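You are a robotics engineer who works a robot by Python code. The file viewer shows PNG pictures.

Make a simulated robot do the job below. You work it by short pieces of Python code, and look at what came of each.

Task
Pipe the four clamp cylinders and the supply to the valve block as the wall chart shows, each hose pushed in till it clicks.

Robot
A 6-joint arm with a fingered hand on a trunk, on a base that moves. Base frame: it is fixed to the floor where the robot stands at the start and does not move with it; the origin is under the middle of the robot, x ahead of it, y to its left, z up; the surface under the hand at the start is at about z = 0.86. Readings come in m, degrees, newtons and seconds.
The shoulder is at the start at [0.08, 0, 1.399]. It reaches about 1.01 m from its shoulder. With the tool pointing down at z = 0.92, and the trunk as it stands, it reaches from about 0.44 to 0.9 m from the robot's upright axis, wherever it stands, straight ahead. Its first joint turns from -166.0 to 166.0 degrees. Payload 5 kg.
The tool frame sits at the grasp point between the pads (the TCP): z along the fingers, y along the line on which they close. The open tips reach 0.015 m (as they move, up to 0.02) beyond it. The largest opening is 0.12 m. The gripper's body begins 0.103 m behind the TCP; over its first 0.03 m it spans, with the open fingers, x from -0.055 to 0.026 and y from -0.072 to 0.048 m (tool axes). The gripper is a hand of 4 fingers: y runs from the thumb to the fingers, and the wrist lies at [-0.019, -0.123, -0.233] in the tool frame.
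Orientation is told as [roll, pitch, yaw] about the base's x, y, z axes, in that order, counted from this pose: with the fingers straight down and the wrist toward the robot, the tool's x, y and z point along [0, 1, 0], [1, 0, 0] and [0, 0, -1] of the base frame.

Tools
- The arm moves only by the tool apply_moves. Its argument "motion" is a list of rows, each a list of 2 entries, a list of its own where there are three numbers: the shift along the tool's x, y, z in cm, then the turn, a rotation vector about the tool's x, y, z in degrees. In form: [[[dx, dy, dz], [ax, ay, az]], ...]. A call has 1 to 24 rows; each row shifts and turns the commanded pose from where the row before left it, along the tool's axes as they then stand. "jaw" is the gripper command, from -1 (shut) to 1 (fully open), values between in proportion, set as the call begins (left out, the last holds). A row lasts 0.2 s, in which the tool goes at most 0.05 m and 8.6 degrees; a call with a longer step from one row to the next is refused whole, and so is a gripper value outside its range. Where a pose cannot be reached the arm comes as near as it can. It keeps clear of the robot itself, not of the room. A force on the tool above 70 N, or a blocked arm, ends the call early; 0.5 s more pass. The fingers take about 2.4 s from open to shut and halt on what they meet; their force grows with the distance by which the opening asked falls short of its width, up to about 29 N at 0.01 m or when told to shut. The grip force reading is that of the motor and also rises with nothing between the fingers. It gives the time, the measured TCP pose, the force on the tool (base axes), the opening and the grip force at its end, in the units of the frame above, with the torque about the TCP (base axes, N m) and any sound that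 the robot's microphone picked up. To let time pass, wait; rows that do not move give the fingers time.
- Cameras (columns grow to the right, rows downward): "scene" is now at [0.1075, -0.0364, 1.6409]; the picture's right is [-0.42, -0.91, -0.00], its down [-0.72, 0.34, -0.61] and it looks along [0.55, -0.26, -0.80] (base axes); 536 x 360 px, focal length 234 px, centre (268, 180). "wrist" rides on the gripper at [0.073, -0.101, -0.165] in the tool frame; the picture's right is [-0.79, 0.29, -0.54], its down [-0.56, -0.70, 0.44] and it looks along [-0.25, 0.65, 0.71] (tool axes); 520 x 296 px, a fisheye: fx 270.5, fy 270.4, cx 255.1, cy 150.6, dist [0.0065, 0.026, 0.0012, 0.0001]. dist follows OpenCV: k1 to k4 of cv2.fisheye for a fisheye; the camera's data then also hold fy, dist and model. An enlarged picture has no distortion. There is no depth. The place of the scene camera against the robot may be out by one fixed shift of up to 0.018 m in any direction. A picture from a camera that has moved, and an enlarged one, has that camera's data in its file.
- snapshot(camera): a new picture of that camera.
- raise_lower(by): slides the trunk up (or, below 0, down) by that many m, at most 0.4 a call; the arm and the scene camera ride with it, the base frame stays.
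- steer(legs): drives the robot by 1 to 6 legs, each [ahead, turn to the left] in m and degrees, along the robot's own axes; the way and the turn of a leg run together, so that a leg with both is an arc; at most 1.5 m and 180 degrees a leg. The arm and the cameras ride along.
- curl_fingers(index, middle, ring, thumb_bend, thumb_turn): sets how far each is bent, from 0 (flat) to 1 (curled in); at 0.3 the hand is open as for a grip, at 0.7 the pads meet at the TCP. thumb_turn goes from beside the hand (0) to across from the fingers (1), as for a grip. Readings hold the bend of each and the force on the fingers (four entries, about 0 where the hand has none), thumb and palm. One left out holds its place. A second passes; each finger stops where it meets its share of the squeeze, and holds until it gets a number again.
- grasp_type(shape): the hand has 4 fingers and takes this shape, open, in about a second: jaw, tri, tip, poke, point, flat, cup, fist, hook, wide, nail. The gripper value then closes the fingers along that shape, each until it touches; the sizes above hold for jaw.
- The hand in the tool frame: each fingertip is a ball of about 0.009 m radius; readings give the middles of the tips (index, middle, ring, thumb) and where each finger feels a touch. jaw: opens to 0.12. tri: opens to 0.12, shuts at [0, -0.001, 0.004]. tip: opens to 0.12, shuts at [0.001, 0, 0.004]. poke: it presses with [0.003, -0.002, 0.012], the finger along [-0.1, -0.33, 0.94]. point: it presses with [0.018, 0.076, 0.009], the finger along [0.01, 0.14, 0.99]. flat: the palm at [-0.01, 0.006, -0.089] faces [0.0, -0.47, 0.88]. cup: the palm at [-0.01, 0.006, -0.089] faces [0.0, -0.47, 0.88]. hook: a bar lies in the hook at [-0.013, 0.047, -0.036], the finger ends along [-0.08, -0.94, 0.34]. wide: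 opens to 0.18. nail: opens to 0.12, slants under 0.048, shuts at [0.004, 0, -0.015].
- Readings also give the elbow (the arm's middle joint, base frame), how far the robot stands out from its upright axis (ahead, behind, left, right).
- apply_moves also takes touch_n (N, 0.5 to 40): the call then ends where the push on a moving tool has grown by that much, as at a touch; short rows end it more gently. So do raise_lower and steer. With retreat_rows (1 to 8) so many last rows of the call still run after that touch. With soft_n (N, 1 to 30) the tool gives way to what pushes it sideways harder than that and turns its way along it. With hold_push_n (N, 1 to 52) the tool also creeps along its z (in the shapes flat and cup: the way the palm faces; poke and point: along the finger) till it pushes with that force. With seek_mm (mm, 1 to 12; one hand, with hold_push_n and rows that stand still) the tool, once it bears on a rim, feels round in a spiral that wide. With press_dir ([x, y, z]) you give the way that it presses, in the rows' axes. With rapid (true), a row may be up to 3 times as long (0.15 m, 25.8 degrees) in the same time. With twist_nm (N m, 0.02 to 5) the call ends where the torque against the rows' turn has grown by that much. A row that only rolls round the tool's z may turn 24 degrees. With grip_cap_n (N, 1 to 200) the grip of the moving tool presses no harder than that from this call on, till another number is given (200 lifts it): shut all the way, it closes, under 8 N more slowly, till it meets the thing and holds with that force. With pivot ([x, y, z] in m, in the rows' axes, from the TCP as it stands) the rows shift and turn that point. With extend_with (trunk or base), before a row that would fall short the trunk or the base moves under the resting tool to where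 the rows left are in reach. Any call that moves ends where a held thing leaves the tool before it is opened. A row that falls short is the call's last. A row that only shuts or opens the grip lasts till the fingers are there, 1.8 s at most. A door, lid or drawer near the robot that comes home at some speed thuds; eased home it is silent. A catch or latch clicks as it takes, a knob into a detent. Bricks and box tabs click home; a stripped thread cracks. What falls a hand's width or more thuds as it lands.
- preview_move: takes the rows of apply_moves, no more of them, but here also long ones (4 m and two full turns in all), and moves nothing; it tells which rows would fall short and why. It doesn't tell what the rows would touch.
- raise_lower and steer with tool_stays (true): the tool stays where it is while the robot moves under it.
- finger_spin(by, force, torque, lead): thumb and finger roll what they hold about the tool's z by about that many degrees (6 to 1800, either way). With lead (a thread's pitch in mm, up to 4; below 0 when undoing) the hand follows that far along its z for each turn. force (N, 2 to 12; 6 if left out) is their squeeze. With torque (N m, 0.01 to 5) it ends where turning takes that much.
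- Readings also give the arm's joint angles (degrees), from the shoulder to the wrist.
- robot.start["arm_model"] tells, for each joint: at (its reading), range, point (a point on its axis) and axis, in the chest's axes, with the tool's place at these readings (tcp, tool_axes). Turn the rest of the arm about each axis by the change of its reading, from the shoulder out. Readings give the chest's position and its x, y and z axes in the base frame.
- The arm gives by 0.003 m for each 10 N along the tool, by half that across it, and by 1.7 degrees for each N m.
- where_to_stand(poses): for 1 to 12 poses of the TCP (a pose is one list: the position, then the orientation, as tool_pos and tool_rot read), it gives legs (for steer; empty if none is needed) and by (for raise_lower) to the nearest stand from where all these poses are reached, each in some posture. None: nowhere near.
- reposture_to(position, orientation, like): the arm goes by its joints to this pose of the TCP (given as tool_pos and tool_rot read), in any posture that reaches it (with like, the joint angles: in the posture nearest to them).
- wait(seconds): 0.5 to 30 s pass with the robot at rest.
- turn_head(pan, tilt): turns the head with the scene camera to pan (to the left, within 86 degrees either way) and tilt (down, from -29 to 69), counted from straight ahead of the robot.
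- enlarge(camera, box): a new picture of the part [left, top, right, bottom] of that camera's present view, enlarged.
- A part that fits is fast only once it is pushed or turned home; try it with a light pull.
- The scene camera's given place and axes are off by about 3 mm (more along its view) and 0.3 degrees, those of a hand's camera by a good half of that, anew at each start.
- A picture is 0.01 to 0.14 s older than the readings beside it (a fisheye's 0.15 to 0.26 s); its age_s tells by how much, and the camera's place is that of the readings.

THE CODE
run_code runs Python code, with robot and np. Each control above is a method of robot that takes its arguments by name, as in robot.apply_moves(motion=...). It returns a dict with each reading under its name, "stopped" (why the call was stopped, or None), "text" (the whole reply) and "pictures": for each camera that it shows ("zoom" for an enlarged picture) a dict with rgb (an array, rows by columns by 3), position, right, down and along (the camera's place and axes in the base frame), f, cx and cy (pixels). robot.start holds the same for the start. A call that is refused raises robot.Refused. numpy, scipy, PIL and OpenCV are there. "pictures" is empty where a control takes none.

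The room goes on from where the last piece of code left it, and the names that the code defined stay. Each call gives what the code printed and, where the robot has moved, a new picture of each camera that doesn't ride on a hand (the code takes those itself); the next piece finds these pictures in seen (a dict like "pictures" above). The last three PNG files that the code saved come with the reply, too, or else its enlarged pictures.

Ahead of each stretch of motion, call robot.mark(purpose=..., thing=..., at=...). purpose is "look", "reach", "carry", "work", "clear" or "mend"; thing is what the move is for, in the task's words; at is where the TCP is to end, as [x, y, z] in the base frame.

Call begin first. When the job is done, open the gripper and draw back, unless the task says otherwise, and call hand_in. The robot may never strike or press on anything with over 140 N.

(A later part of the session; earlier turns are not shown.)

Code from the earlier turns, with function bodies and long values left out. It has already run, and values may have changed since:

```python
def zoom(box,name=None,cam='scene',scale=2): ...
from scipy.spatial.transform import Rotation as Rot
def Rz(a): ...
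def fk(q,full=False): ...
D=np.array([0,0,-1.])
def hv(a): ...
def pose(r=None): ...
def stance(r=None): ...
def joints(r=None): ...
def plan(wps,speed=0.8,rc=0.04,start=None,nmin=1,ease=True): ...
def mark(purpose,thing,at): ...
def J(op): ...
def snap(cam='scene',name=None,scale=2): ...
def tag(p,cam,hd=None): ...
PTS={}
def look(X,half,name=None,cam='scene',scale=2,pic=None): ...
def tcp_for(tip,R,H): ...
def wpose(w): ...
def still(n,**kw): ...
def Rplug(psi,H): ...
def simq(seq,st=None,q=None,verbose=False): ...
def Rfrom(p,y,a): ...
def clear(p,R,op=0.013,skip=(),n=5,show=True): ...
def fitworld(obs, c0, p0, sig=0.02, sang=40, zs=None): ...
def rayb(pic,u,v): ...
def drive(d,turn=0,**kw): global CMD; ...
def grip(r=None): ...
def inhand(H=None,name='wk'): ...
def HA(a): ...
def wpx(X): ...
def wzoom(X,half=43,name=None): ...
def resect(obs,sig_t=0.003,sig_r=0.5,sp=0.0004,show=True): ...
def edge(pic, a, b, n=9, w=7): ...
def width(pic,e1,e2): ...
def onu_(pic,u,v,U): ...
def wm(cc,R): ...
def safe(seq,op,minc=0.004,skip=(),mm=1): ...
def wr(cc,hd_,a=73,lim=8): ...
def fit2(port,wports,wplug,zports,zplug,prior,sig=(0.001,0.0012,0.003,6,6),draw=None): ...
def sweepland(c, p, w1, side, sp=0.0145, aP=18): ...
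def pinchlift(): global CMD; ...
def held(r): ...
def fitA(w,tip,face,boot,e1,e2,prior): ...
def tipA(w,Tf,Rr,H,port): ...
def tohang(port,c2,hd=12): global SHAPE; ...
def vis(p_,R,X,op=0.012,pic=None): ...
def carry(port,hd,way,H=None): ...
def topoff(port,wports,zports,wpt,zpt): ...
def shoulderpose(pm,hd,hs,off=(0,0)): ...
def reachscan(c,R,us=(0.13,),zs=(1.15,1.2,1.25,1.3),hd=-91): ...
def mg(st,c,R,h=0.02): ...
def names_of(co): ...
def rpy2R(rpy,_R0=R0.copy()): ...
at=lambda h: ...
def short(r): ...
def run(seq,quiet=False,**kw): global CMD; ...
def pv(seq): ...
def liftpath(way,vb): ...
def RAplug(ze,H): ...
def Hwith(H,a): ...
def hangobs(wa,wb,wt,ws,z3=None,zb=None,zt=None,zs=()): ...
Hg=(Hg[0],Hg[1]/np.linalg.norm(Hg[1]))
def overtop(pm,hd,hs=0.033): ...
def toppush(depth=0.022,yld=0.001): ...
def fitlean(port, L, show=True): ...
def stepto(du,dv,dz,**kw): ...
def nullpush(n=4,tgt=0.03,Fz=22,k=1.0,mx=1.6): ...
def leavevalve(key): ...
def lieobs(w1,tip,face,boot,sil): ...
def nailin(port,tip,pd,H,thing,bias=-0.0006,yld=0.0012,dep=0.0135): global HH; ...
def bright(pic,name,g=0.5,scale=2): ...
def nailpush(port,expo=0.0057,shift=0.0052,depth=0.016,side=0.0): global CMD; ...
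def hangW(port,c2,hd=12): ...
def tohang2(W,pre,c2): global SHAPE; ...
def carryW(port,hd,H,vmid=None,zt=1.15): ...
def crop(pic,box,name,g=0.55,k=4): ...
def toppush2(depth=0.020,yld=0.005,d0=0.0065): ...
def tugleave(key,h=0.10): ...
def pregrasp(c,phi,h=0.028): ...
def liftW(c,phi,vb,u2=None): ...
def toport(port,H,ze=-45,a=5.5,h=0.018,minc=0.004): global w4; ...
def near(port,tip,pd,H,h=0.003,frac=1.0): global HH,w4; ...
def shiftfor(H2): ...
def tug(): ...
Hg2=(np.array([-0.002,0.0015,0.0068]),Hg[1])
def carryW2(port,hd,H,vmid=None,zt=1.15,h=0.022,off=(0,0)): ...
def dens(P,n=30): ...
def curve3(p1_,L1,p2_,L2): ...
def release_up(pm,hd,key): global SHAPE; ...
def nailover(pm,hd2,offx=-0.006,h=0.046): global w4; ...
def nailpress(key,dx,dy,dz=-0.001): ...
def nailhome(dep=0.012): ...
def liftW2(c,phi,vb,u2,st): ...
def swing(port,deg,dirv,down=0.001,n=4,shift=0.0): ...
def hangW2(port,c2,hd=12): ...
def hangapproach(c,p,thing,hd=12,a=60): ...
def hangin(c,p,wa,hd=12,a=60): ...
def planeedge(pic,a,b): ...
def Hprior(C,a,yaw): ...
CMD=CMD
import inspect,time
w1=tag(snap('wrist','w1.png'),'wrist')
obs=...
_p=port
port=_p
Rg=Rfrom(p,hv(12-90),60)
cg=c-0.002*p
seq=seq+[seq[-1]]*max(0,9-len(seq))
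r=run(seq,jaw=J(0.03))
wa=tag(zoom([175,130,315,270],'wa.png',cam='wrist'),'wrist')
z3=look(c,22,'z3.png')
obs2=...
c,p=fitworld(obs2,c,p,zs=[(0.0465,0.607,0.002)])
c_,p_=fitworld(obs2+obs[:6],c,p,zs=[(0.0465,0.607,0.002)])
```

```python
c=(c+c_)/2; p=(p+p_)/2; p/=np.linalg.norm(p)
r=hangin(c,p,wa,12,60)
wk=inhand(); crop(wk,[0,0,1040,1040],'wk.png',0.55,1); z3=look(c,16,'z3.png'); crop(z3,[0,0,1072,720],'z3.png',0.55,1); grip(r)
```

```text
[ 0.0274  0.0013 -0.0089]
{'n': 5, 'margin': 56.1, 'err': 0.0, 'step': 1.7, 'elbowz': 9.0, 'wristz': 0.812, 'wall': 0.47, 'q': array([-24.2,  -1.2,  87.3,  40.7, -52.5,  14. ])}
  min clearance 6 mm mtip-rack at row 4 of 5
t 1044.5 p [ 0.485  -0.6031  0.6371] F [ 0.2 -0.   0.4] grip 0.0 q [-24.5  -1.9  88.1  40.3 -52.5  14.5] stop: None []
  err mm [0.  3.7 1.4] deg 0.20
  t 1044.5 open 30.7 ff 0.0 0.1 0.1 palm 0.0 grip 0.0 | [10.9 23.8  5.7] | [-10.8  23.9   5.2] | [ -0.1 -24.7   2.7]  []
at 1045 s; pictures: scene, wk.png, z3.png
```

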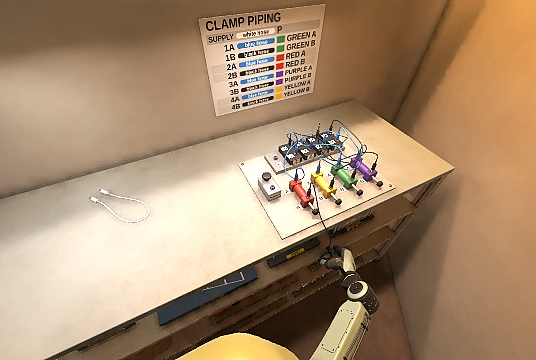

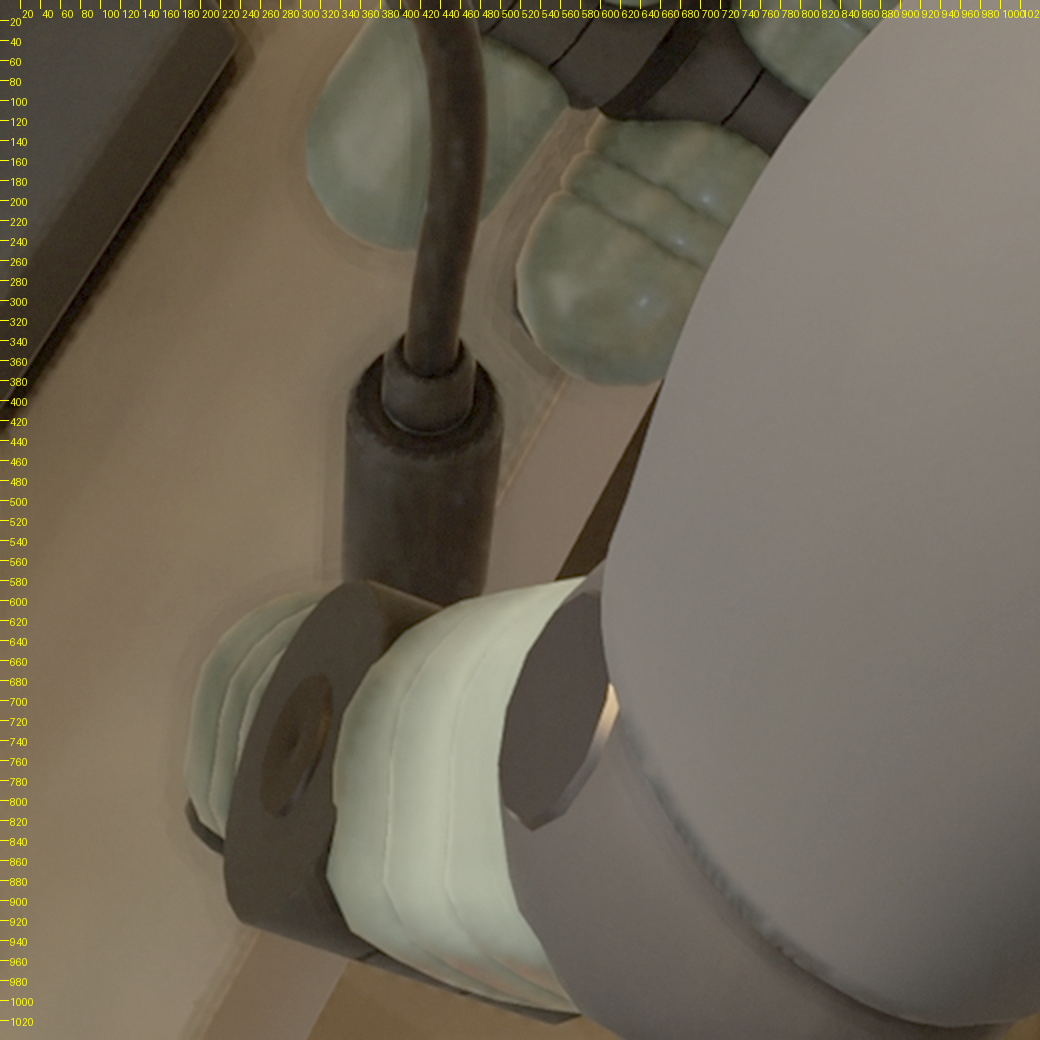

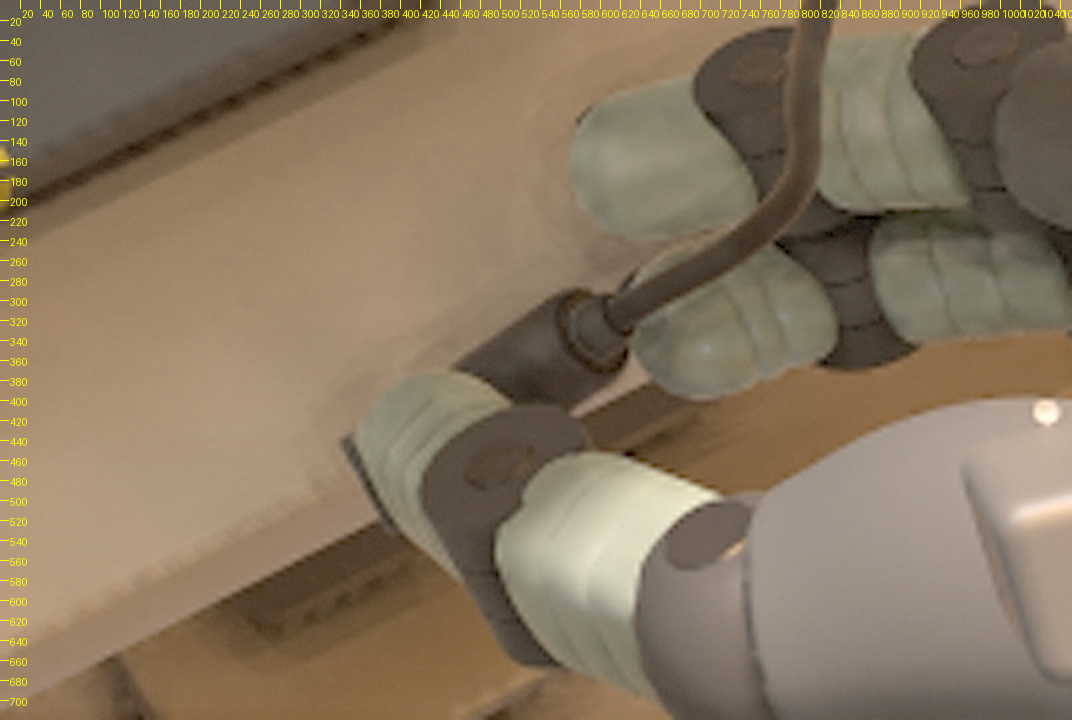

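```python
obs3=[(wk,'pt',433,357,0.0),(wk,'sil',346,440,0.0061),(wk,'sil',344,560,0.0061),(wk,'sil',501,440,0.0061),(wk,'sil',488,560,0.0061),(z3,'pt',617,315,0.0),(z3,'sil',500,331,0.0061),(z3,'sil',590,396,0.0061)]
c3,p3=fitworld(obs3+obs2[:6]+obs[:6],c,p,zs=[(0.0465,0.607,0.002)])
P_,R_=wpose(wk); print('C tool mm',np.round(R_.T@(c3-P_)*1000,1),'p',np.round(R_.T@p3,3))
c4,p4=fitworld(obs3,c,p)
print('C tool mm',np.round(R_.T@(c4-P_)*1000,1),'p',np.round(R_.T@p4,3)); print(Hg,Hg2)
```

```text
C [ 0.4878 -0.6004  0.6318] p [ 0.2371  0.278  -0.9309] az 49.5 el -68.6 sd mm [0.7 0.5 1.2] deg [0.3 0.2] maxres 2.4
C tool mm [-1.6 -0.7  6.4] p [-0.508 -0.013  0.861]
C [ 0.4863 -0.6004  0.6337] p [ 0.2377  0.2644 -0.9346] az 48.0 el -69.2 sd mm [1.2 1.1 2.9] deg [3.3 1.8] maxres 1.3
C tool mm [-1.3 -1.5  4.2] p [-0.511  0.001  0.86 ]
(array([-0.0012,  0.0005,  0.006 ]), array([-0.2401, -0.12  ,  0.9633])) (array([-0.002 ,  0.0015,  0.0068]), array([-0.2401, -0.12  ,  0.9633]))
at 1045 s; pictures: none, as the robot has not moved
```

```python
tg=(CMD[0]+hv(12)*0.0007,CMD[1])
r=run([tg]*3,jaw=-1,grip_cap_n=12); r=still(3); grip(r); time.sleep(0.3)
wk=inhand(); crop(wk,[0,0,1040,1040],'wk.png',0.55,1); z3=look(c,16,'z3.png'); crop(z3,[0,0,1072,720],'z3.png',0.55,1)
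```

```text
t 1046.8 p [ 0.485  -0.6033  0.6369] F [ 0.2 -0.6 -0.6] grip 9.8 q [-24.5  -1.9  88.1  40.3 -52.5  14.5] stop: None []
  err mm [-0.7  3.3  1.2] deg 0.20
  t 1047.6 open 3.8 ff 5.0 8.2 9.5 palm 0.1 grip 12.4 | [10.9  7.9  3.8] d [-6.  -2.  -2.8] | [-11.7  10.4   4.6] d [ 5.5 -4.8  3.8] | [ -0.2 -11.7   3.2] d [0.3 6.8 0.6]  []
at 1048 s; pictures: scene, wk.png, z3.png
```

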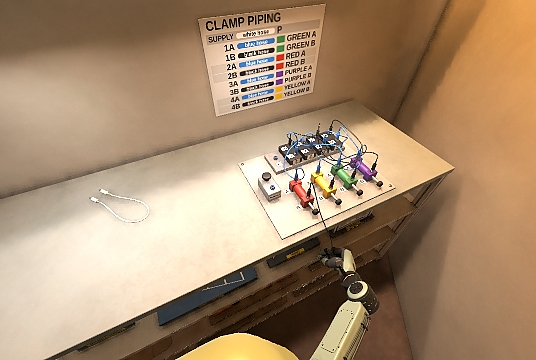

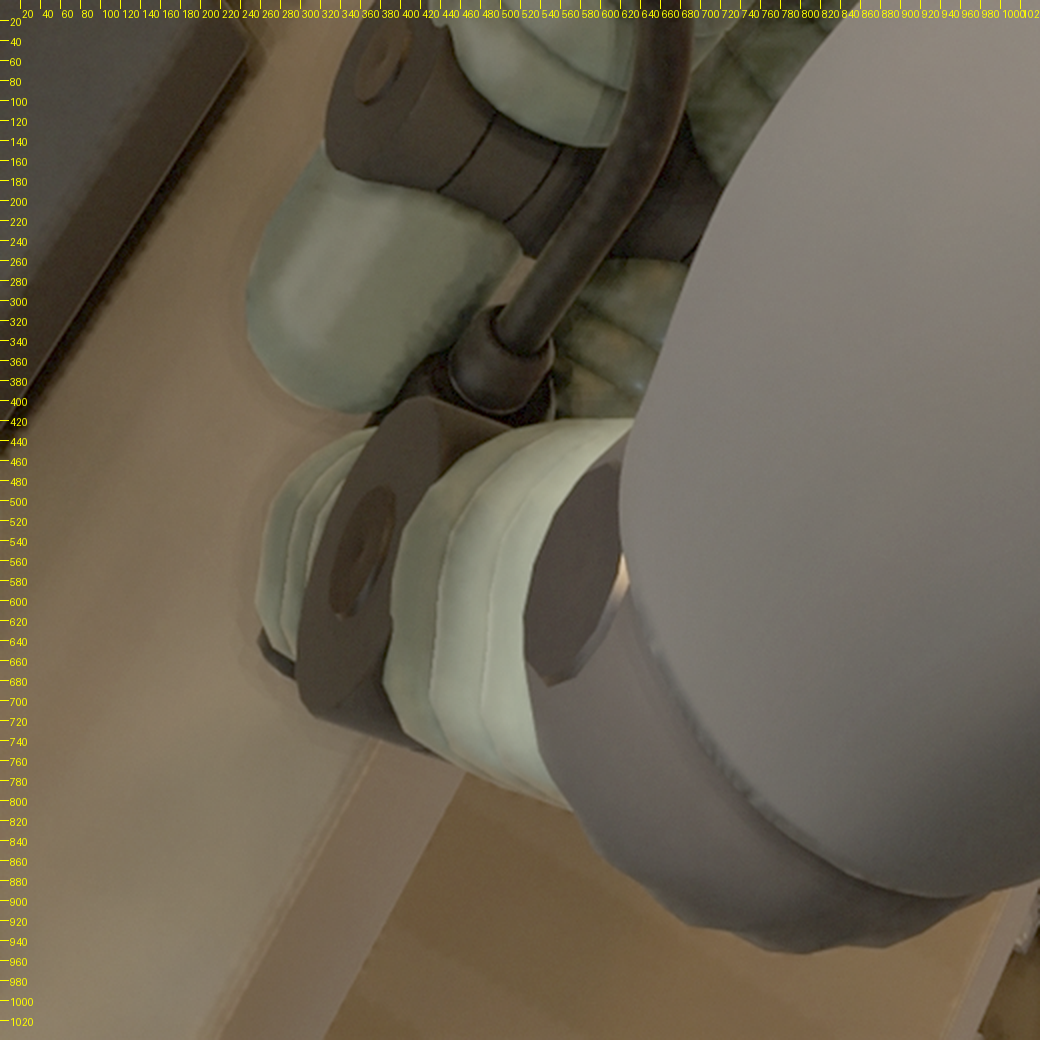

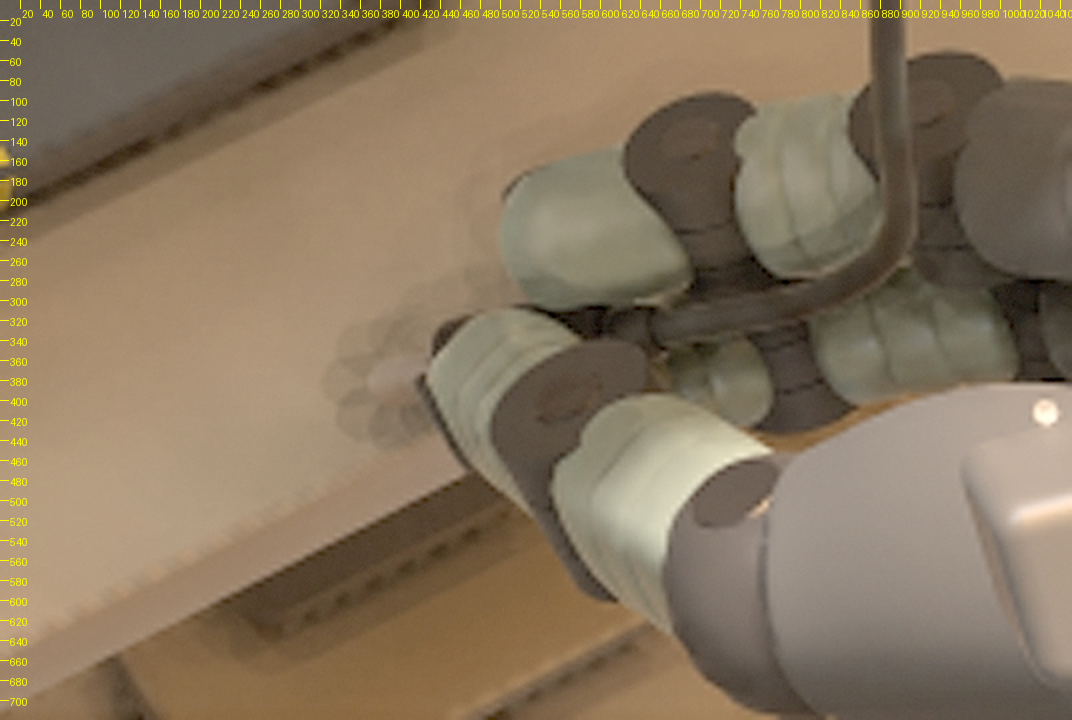

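```python
key='2B'; port=PTS[key]; hd=115
P0,R0_=CMD
W=[(P0+np.array([-0.012,0,0.018]),R0_),(P0+np.array([-0.06,-0.015,0.06]),R0_),wr([0.40,-0.64,0.81],20,64),wr([0.43,-0.64,1.05],46,72),wr([0.55,-0.60,1.16],80,74),wr([0.65,-0.535,1.17],98,75)]
seq=plan(W,speed=0.75,rc=0.04); safe(seq[2:],0.013,minc=0.004); print(len(seq)); pv(seq[:24])
print([np.round(s[0],3) for s in seq[::3]])
```

```text
{'n': 20, 'margin': 7.3, 'err': 0.0, 'step': 13.3, 'elbowz': 1.268, 'wristz': 1.33, 'wall': 0.442, 'q': array([ -40.3,   48.9,  109. ,   54.9, -107.2,   -5.5])}
  min clearance 61 mm itip-table at row 5 of 20
22
every row is in reach
[array([ 0.478, -0.605,  0.648]), array([ 0.418, -0.627,  0.728]), array([ 0.402, -0.641,  0.824]), array([ 0.414, -0.641,  0.935]), array([ 0.432, -0.639,  1.045]), array([ 0.502, -0.617,  1.121]), array([ 0.587, -0.576,  1.168]), array([ 0.65 , -0.536,  1.174])]
at 1048 s; pictures: scene
```

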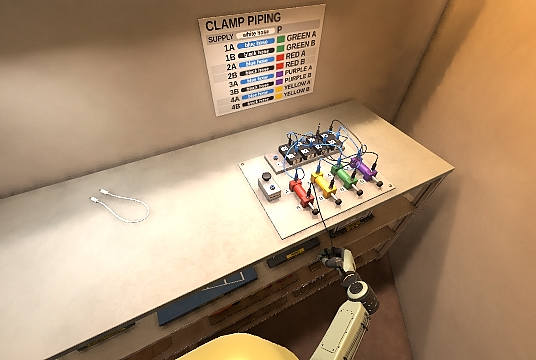

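```python
mark('carry','free end of the black hose to 2B',port+[0,0,0.04])
r=run(seq); grip(r); time.sleep(0.25)
wk=inhand(); crop(wk,[0,0,1040,1040],'wk.png',0.55,1); z3=look([0.68,-0.58,1.03],75,'z3.png')
```

```text
t 1052.7 p [ 0.6493 -0.5319  1.1732] F [ 0.1 -0.3 -0.7] grip 7.9 q [ -40.6   48.4  109.9   54.8 -107.3   -5.1] stop: None []
  err mm [-0.3  3.9 -0.9] deg 0.08
  t 1052.7 open 2.4 ff 4.7 5.8 6.6 palm 0.0 grip 7.9 | [11.1  7.3  4.3] d [-5.1 -2.7 -1.9] | [-11.    8.9   4.7] d [ 4.8 -2.9  0.5] | [ -0.2 -11.7   3.2] d [1.4 8.  1.1]  []
at 1053 s; pictures: scene, wk.png, z3.png
```

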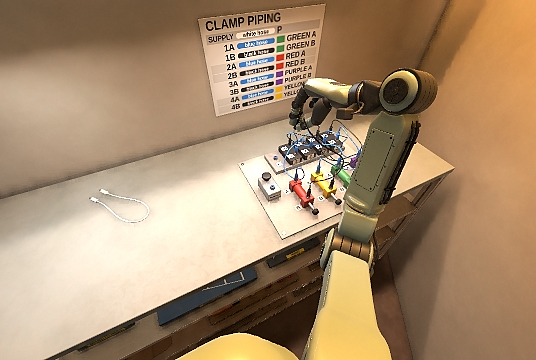

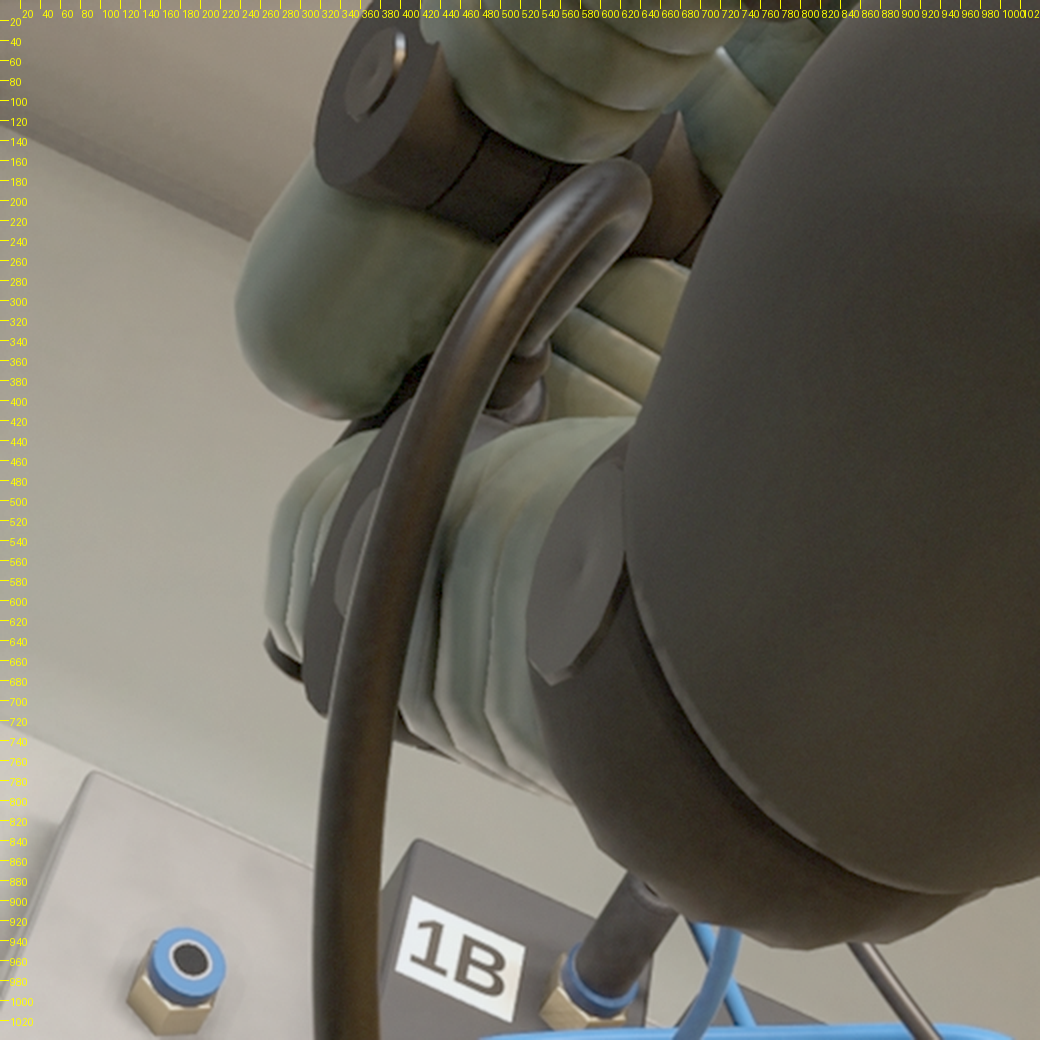

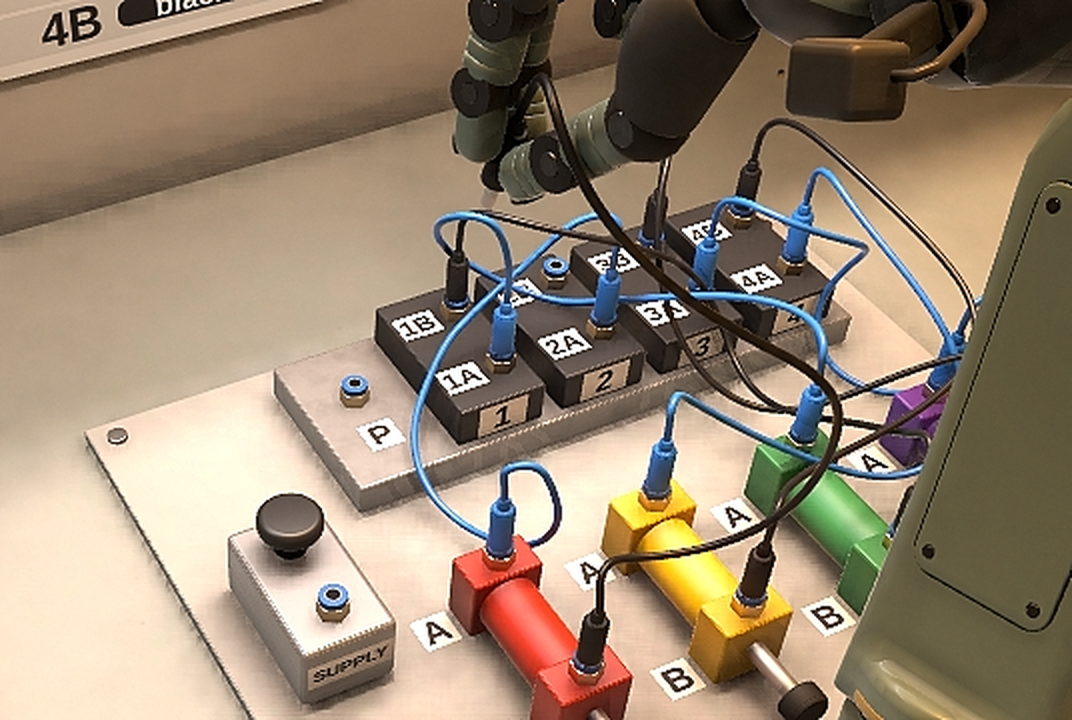

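```python
vb=stance()[1]
drive(vb-(port[1]+0.315)); grip()
Rq=Rplug(115,Hg2)
W=[wr([port[0]-0.04,port[1]-0.005,1.12],111,76),(tcp_for(port+[0,0,0.06],Rq,Hg2),Rq),(tcp_for(port+[0,0,0.02],Rq,Hg2),Rq)]
seq=plan(W,speed=0.7,rc=0.04); safe(seq,0.013,minc=0.004); pv(seq)
r=run(seq); grip(r); time.sleep(0.3)
w4=tag(snap('wrist','w4.png'),'wrist'); z3=look(port+[0,0,0.015],22,'z3.png')
```

```text
stance [  0.131  -0.394 -90.416   1.27 ] None t 1055.2
  t 1055.2 open 1.4 ff 4.0 5.5 6.9 palm 0.1 grip 8.3 | [11.1  7.4  5.1] d [-4.9 -3.4 -1.8] | [-11.    8.9   4.7] d [ 4.8 -3.1  2. ] | [ -0.2 -11.7   3.2] d [1.1 9.3 0.8]  []
{'n': 11, 'margin': 5.1, 'err': 0.0, 'step': 10.6, 'elbowz': 1.09, 'wristz': 1.342, 'wall': 0.343, 'q': array([-59.5,  61.7,  47.7,  42.9, -91. , -44. ])}
  min clearance 22 mm ttip-2Aplug at row 10 of 11
every row is in reach
t 1057.9 p [ 0.845  -0.7081  0.9812] F [ 1.  -0.   0.1] grip 5.4 q [-59.7  61.9  47.2  42.8 -90.7 -44. ] stop: None []
  err mm [ 1.8 -0.2 -0.2] deg 0.16
  t 1057.9 open 0.0 ff 0.1 0.1 0.1 palm 0.0 grip 5.4 | [10.9  3.1  4.3] | [-11.    4.4   3. ] | [ 0.6 -5.5  0.7]  []
at 1058 s; pictures: scene, w4.png, z3.png
```

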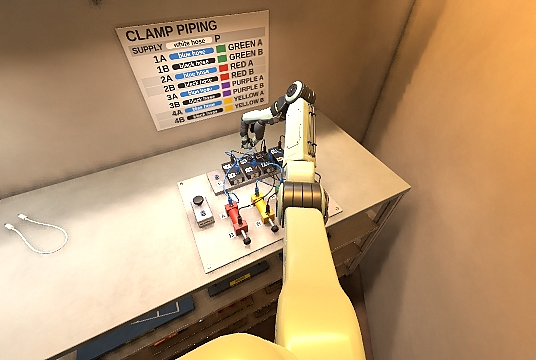

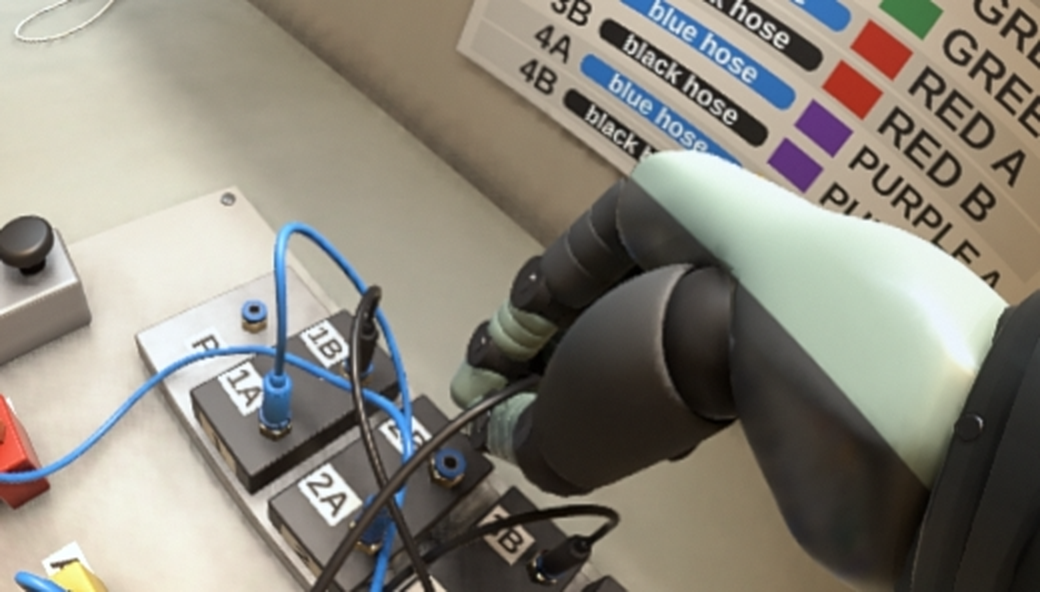

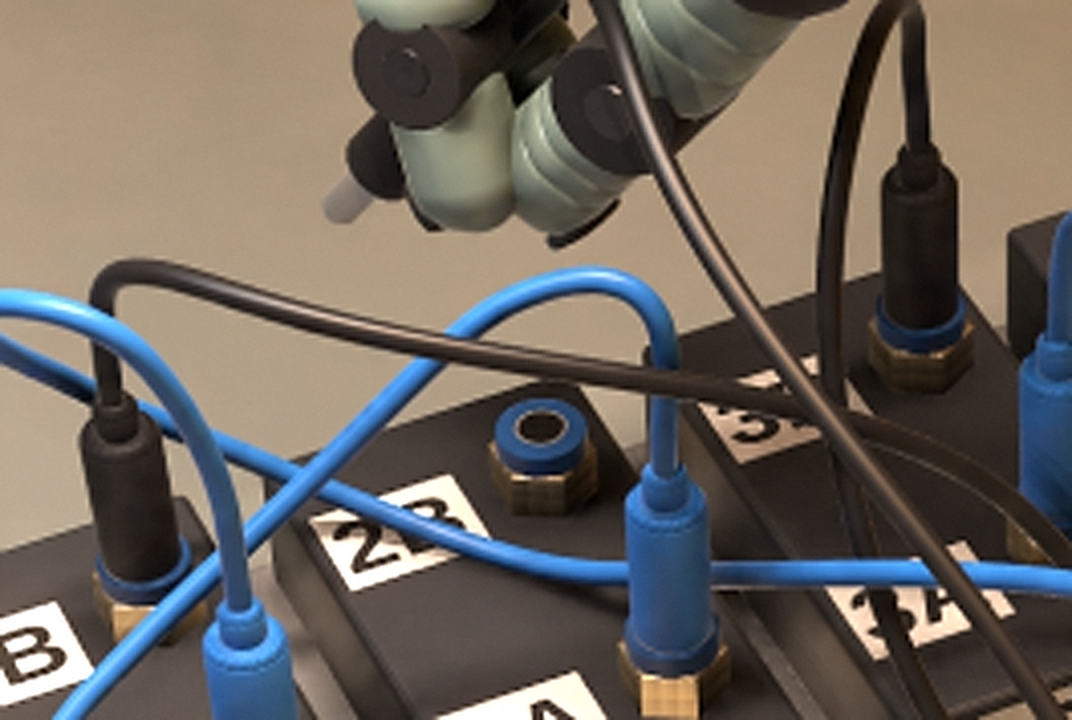

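```python
z3=look(port+[0,0.01,0.065],20,'z3.png'); crop(z3,[0,0,1072,720],'z3.png',0.55,1)
z5=look([0.75,-0.66,0.98],60,'z5.png')
wk=inhand(); crop(wk,[0,0,1040,1040],'wk.png',0.5,1)
```

```text
at 1058 s; pictures: z3.png, z5.png, wk.png
```

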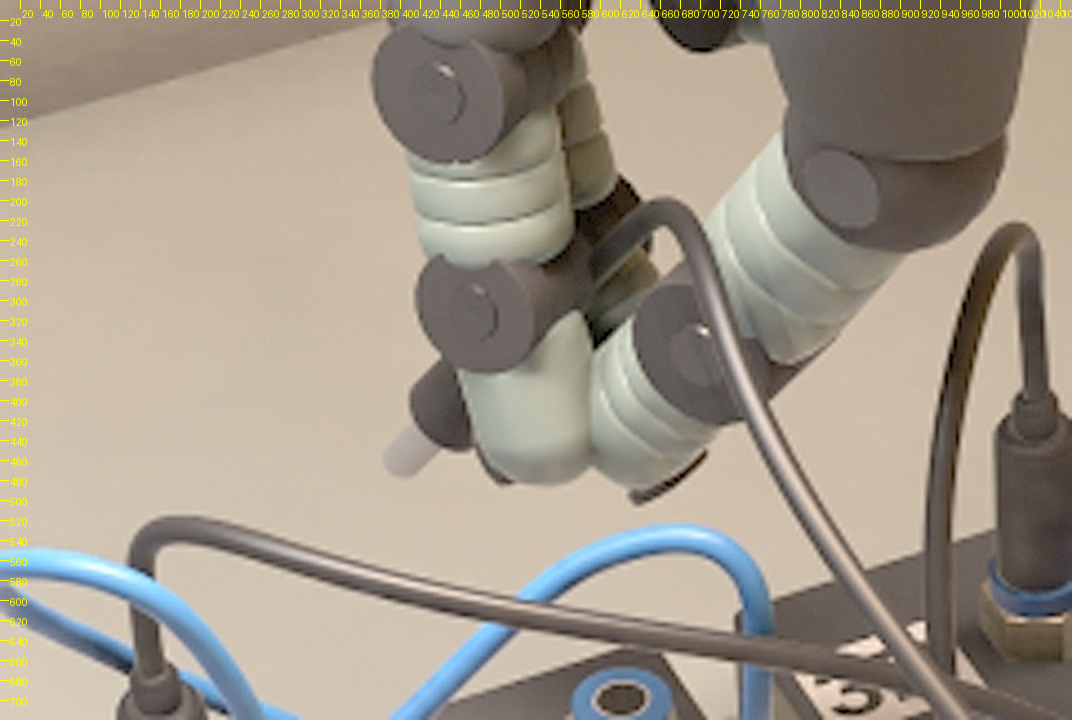

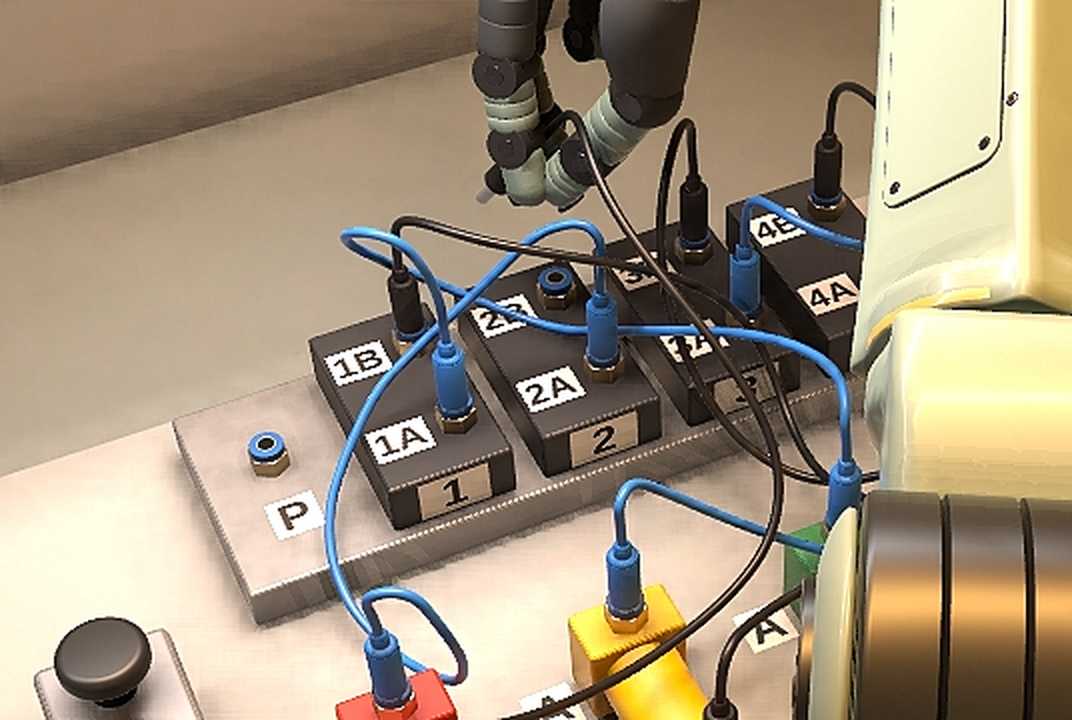

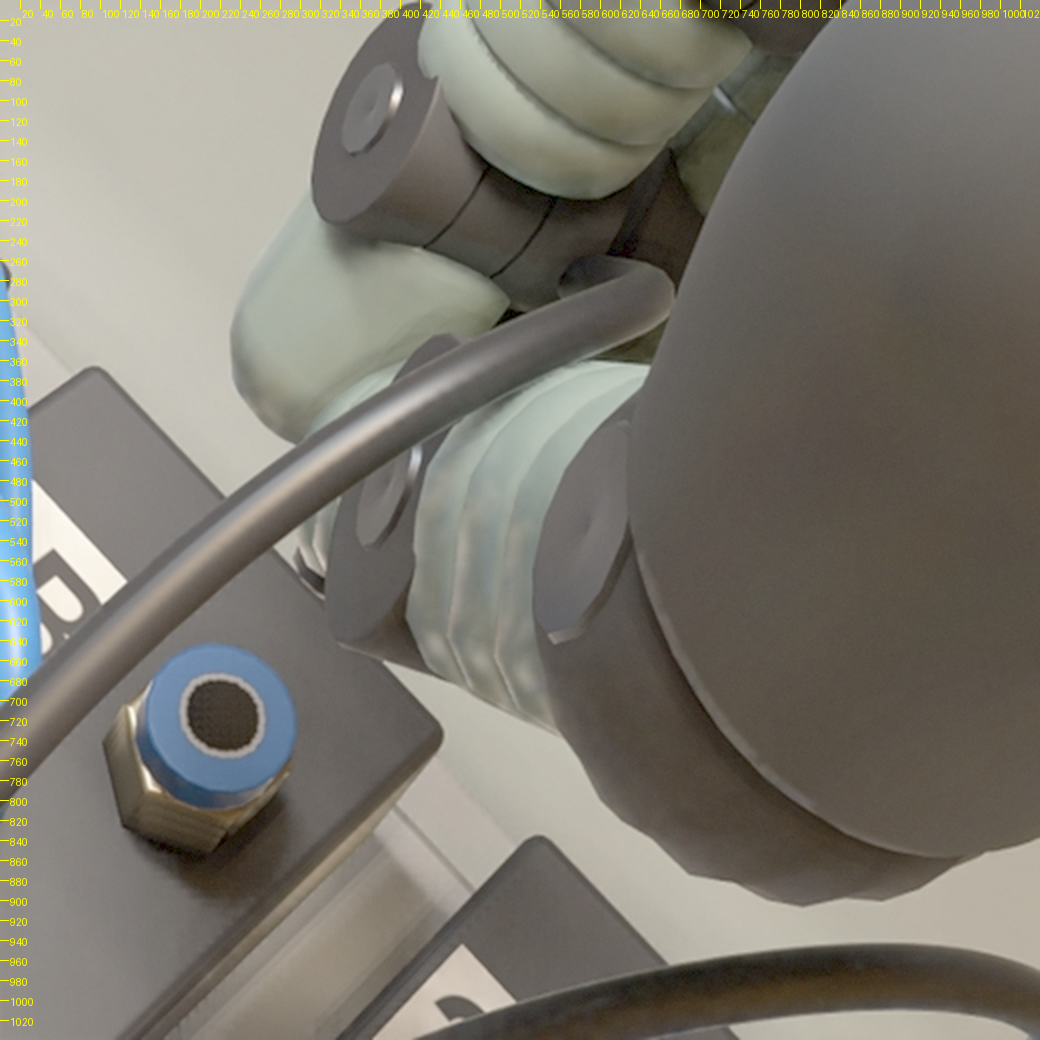

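```python
P_,R_=pose(); print(P_,np.round(R_,3))
def ontool(pic,u,v,x=0.0):
    o,d=rayb(pic,u,v); P_,R_=pose(); o=R_.T@(o-P_); d=R_.T@d; t=(x-o[0])/d[0]; return np.round((o+d*t)*1000,1),np.round(d,2)
print('index tip',ontool(z3,530,425,0.011))
for q in [(402,456),(445,412),(600,272),(660,207)]: print(q,ontool(z3,*q),ontool(z3,*q,-0.005)[0],ontool(z3,*q,0.005)[0])
```

```text
[ 0.845  -0.7081  0.9812] [[-0.434  0.901  0.002]
 [ 0.868  0.418  0.268]
 [ 0.24   0.118 -0.963]]
index tip (array([11. ,  4.8,  2.5]), array([-0.7 ,  0.48,  0.54]))
(402, 456) (array([ 0. , 32.5, 28.2]), array([-0.68,  0.49,  0.54])) [-5.  36.1 32.1] [ 5.  28.9 24.2]
(445, 412) (array([ 0. , 26.8, 17.3]), array([-0.69,  0.49,  0.54])) [-5.  30.3 21.2] [ 5.  23.3 13.4]
(600, 272) (array([  0. ,   6.4, -17.5]), array([-0.71,  0.48,  0.51])) [ -5.    9.8 -13.9] [  5.    3.1 -21.1]
(660, 207) (array([  0. ,  -0.7, -31.9]), array([-0.72,  0.48,  0.5 ])) [ -5.    2.6 -28.4] [  5.   -4.  -35.4]
at 1058 s; pictures: none, as the robot has not moved
```

```python
Hd=(np.array([0,0.0094,-0.0122])+0.018*np.array([0,0.496,0.868]),np.array([0,0.496,0.868]))
pw=R_@Hd[1]; ax=np.cross(pw,D); ang=np.arcsin(np.linalg.norm(ax)); ax/=np.linalg.norm(ax)
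for frac in (1,0.8):
  for yaw in (-30,-15,0,15,30,50):
    Rn_=Rz(yaw)@Rot.from_rotvec(ax*ang*frac).as_matrix()@R_
    tcp=port+[0,0,0.012]-Rn_@(Hd[0]+Hd[1]*0.0285)
    seq=plan([(tcp,Rn_)],speed=0.3); s_=simq(seq); print(frac,yaw,s_['margin'],s_['err'],s_['q'],s_['elbowz'],s_['wall']); clear(tcp-[0,0,0.02],Rn_,0.008)
print(rayb(z3,536,360)[0])
```

```text
1 -30 18.0 0.0 [-70.9  78.3  21.1   1.5 -92.3 -11.3] 1.11 0.273
  clear: ['ttip-2Aplug 6', 'itip-2Bfit 12', 'mtip-2Bfit 13', 'mtip-valves 23', 'itip-valves 23']
1 -15 4.0 0.0028 [-70.9  77.1  23.8   3.2 -94.1 -26. ] 1.11 0.272
  clear: ['ttip-2Aplug 6', 'itip-2Bfit 12', 'mtip-2Bfit 13', 'mtip-valves 23', 'itip-valves 23']
1 0 -10.0 0.008 [-71.   91.6  -8.    4.8 -78.  -42.1] 1.111 0.277
  clear: ['ttip-2Aplug 11', 'itip-2Bfit 12', 'mtip-2Bfit 13', 'mtip-valves 23', 'itip-valves 23']
1 15 10.9 0.0239 [-71.3  82.   12.9   5.9 -90.9 -55.8] 1.112 0.269
  clear: ['itip-2Bfit 12', 'mtip-2Bfit 13', 'ttip-2Aplug 16', 'itip-2Aplug 23', 'mtip-valves 23']
1 30 5.5 0.0218 [-71.6  77.3  23.5   6.7 -98.3 -69.7] 1.113 0.271
  clear: ['itip-2Bfit 12', 'mtip-2Bfit 13', 'itip-2Aplug 22', 'mtip-valves 23', 'itip-valves 23']
1 50 7.4 0.0241 [-72.   78.3  21.2   7.1 -99.5 -89.2] 1.113 0.268
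  clear: ['itip-2Bfit 12', 'mtip-2Bfit 13', 'itip-2Aplug 23', 'mtip-valves 23', 'itip-valves 23']
0.8 -30 15.1 0.0 [-69.1  65.8  47.6   6.3 -99.9 -11.3] 1.105 0.312
  clear: ['ttip-2Aplug 1', 'itip-2Bfit 12', 'mtip-2Bfit 13', 'thumb-2Aplug 18', 'mtip-valves 21']
0.8 -15 16.8 0.0 [-68.5  69.   40.6   9.6 -98.2 -26.3] 1.11 0.303
  clear: ['ttip-2Aplug 2', 'itip-2Bfit 12', 'mtip-2Bfit 13', 'thumb-2Aplug 19', 'mtip-valves 21']
0.8 0 18.8 0.0 [-68.2  73.9  29.9  12.2 -95.3 -41.9] 1.111 0.292
  clear: ['ttip-2Aplug 9', 'itip-2Bfit 12', 'mtip-2Bfit 13', 'mtip-valves 21', 'itip-2Aplug 21']
0.8 15 6.9 0.0072 [-68.2  76.   25.6  13.8 -96.3 -56.8] 1.112 0.284
  clear: ['itip-2Bfit 12', 'mtip-2Bfit 13', 'ttip-2Aplug 17', 'itip-2Aplug 21', 'mtip-valves 21']
0.8 30 4.3 0.0306 [-68.5  81.9  12.7  14.3 -93.2 -72.7] 1.113 0.282
  clear: ['itip-2Bfit 12', 'mtip-2Bfit 13', 'mtip-valves 21', 'itip-2Aplug 21', 'itip-valves 22']
0.8 50 6.4 0.041 [ -69.3   78.2   20.8   13.8 -102.4  -90.5] 1.113 0.28
  clear: ['itip-2Bfit 12', 'mtip-2Bfit 13', 'ttip-3Bplug 20', 'mtip-valves 21', 'itip-valves 22']
[ 0.2083 -0.4674  1.5266]
at 1058 s; pictures: none, as the robot has not moved
```

```python
camp=rayb(z3,536,360)[0]
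def segd(a0,a1,b0,b1):
    ts=np.linspace(0,1,200); A_=a0+np.outer(ts,a1-a0); d=(b1-b0)/np.linalg.norm(b1-b0); return np.linalg.norm(np.cross(A_-b0,d),axis=1).min()
def los(q,st=None):
    st=st or stance(); Rc=Rz(st[2]); c_=np.array([st[0],st[1],st[3]]); pts=fk(q,True)[2]@Rc.T+c_
    return [round(segd(pts[i],pts[j],camp,port)*1000) for i,j in ((1,2),(2,4))], np.round(pts[2],2), np.round(pts[4],2)
print('now',los(joints()))
ev=(port-camp)*[1,1,0]; ev/=np.linalg.norm(ev); el=np.cross([0,0,1],ev)
def orient(lat,dep,yaw):
    pt=np.sin(np.radians(lat))*el+np.sin(np.radians(dep))*ev; pt=pt+D*np.sqrt(1-pt@pt)
    Ry=Rz(yaw)@R_; pw=Ry@Hd[1]; ax=np.cross(pw,pt); return Rot.from_rotvec(ax/np.linalg.norm(ax)*np.arcsin(np.linalg.norm(ax))).as_matrix()@Ry
for lat,dep in ((12,8),(16,8),(20,8),(16,2)):
  for yaw in (0,15,30):
    Rn_=orient(lat,dep,yaw); tcp=port+[0,0,0.01]-Rn_@(Hd[0]+Hd[1]*0.0285)
    seq=plan([(tcp,Rn_)],speed=0.3); s_=simq(seq); print(lat,dep,yaw,s_['margin'],s_['err'],s_['q'],los(s_['q'])); clear(tcp-[0,0,0.015],Rn_,0.008,n=3)
# half width of the forearm as seen now
s1=tag(snap('scene','s1.png'),'scene'); z5=look(port+[0,-0.1,0.1],90,'z5.png',pic=s1)
```

```text
now ([150, 122], array([ 0.46, -0.67,  1.11]), array([ 0.74, -0.84,  1.19]))
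12 8 0 16.5 0.0 [-66.1  65.9  45.9  17.8 -98.5 -40.6] ([100, 65], array([ 0.49, -0.64,  1.14]), array([ 0.79, -0.77,  1.23]))
  clear: ['ttip-2Aplug 6', 'itip-2Bfit 14', 'mtip-2Bfit 15']
12 8 15 16.2 0.0 [-66.3  66.9  43.9  18.9 -98.8 -54.2] ([94, 63], array([ 0.49, -0.63,  1.15]), array([ 0.79, -0.77,  1.23]))
  clear: ['ttip-2Aplug 12', 'itip-2Bfit 14', 'mtip-2Bfit 15']
12 8 30 15.6 0.0 [-66.6  67.7  42.2  19.6 -99.4 -67.8] ([89, 61], array([ 0.49, -0.63,  1.15]), array([ 0.79, -0.77,  1.23]))
  clear: ['itip-2Bfit 14', 'mtip-2Bfit 15', 'itip-2Aplug 16']
16 8 0 17.2 0.0 [-64.5  65.9  44.7  22.1 -97.8 -41.7] ([107, 79], array([ 0.48, -0.65,  1.14]), array([ 0.78, -0.79,  1.22]))
  clear: ['ttip-2Aplug 8', 'itip-2Bfit 14', 'mtip-2Bfit 15']
16 8 15 16.9 0.0 [-64.7  66.9  42.7  23.2 -98.1 -55.1] ([102, 77], array([ 0.48, -0.64,  1.15]), array([ 0.78, -0.79,  1.22]))
  clear: ['ttip-2Aplug 14', 'itip-2Bfit 14', 'mtip-2Bfit 15']
16 8 30 16.2 0.0 [-65.   67.8  41.1  23.9 -98.8 -68.5] ([96, 74], array([ 0.49, -0.64,  1.15]), array([ 0.79, -0.79,  1.22]))
  clear: ['itip-2Bfit 14', 'mtip-2Bfit 15', 'itip-2Aplug 16']
20 8 0 18.1 0.0 [-62.9  66.   43.1  26.5 -96.9 -43.1] ([115, 92], array([ 0.48, -0.65,  1.14]), array([ 0.77, -0.81,  1.21]))
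  clear: ['ttip-2Aplug 9', 'itip-2Bfit 14', 'mtip-2Bfit 15']
20 8 15 17.7 0.0 [-63.1  67.   41.1  27.4 -97.3 -56.2] ([109, 90], array([ 0.48, -0.65,  1.15]), array([ 0.78, -0.81,  1.21]))
  clear: ['itip-2Bfit 14', 'mtip-2Bfit 15', 'ttip-2Aplug 15']
20 8 30 17.0 0.0 [-63.4  67.9  39.5  28.1 -98.  -69.3] ([104, 87], array([ 0.48, -0.65,  1.15]), array([ 0.78, -0.81,  1.22]))
  clear: ['itip-2Bfit 14', 'mtip-2Bfit 15', 'itip-2Aplug 15']
16 2 0 10.7 0.0015 [-64.7  78.3  18.1  21.5 -90.5 -47.3] ([70, 71], array([ 0.5 , -0.65,  1.22]), array([ 0.81, -0.8 ,  1.22]))
  clear: ['ttip-2Aplug 12', 'itip-2Bfit 15', 'mtip-2Bfit 15']
16 2 15 2.8 0.0161 [-65.   78.5  17.8  22.4 -91.8 -60.6] ([68, 69], array([ 0.5 , -0.65,  1.23]), array([ 0.81, -0.8 ,  1.22]))
  clear: ['itip-2Bfit 14', 'mtip-2Bfit 15', 'ttip-2Aplug 18']
16 2 30 -9.9 0.008 [-65.2  90.3  -7.9  22.9 -80.3 -79.2] ([60, 91], array([ 0.5 , -0.65,  1.31]), array([ 0.8 , -0.79,  1.23]))
  clear: ['itip-2Bfit 14', 'mtip-2Bfit 15', 'itip-2Aplug 19']
at 1058 s; pictures: s1.png, z5.png
```

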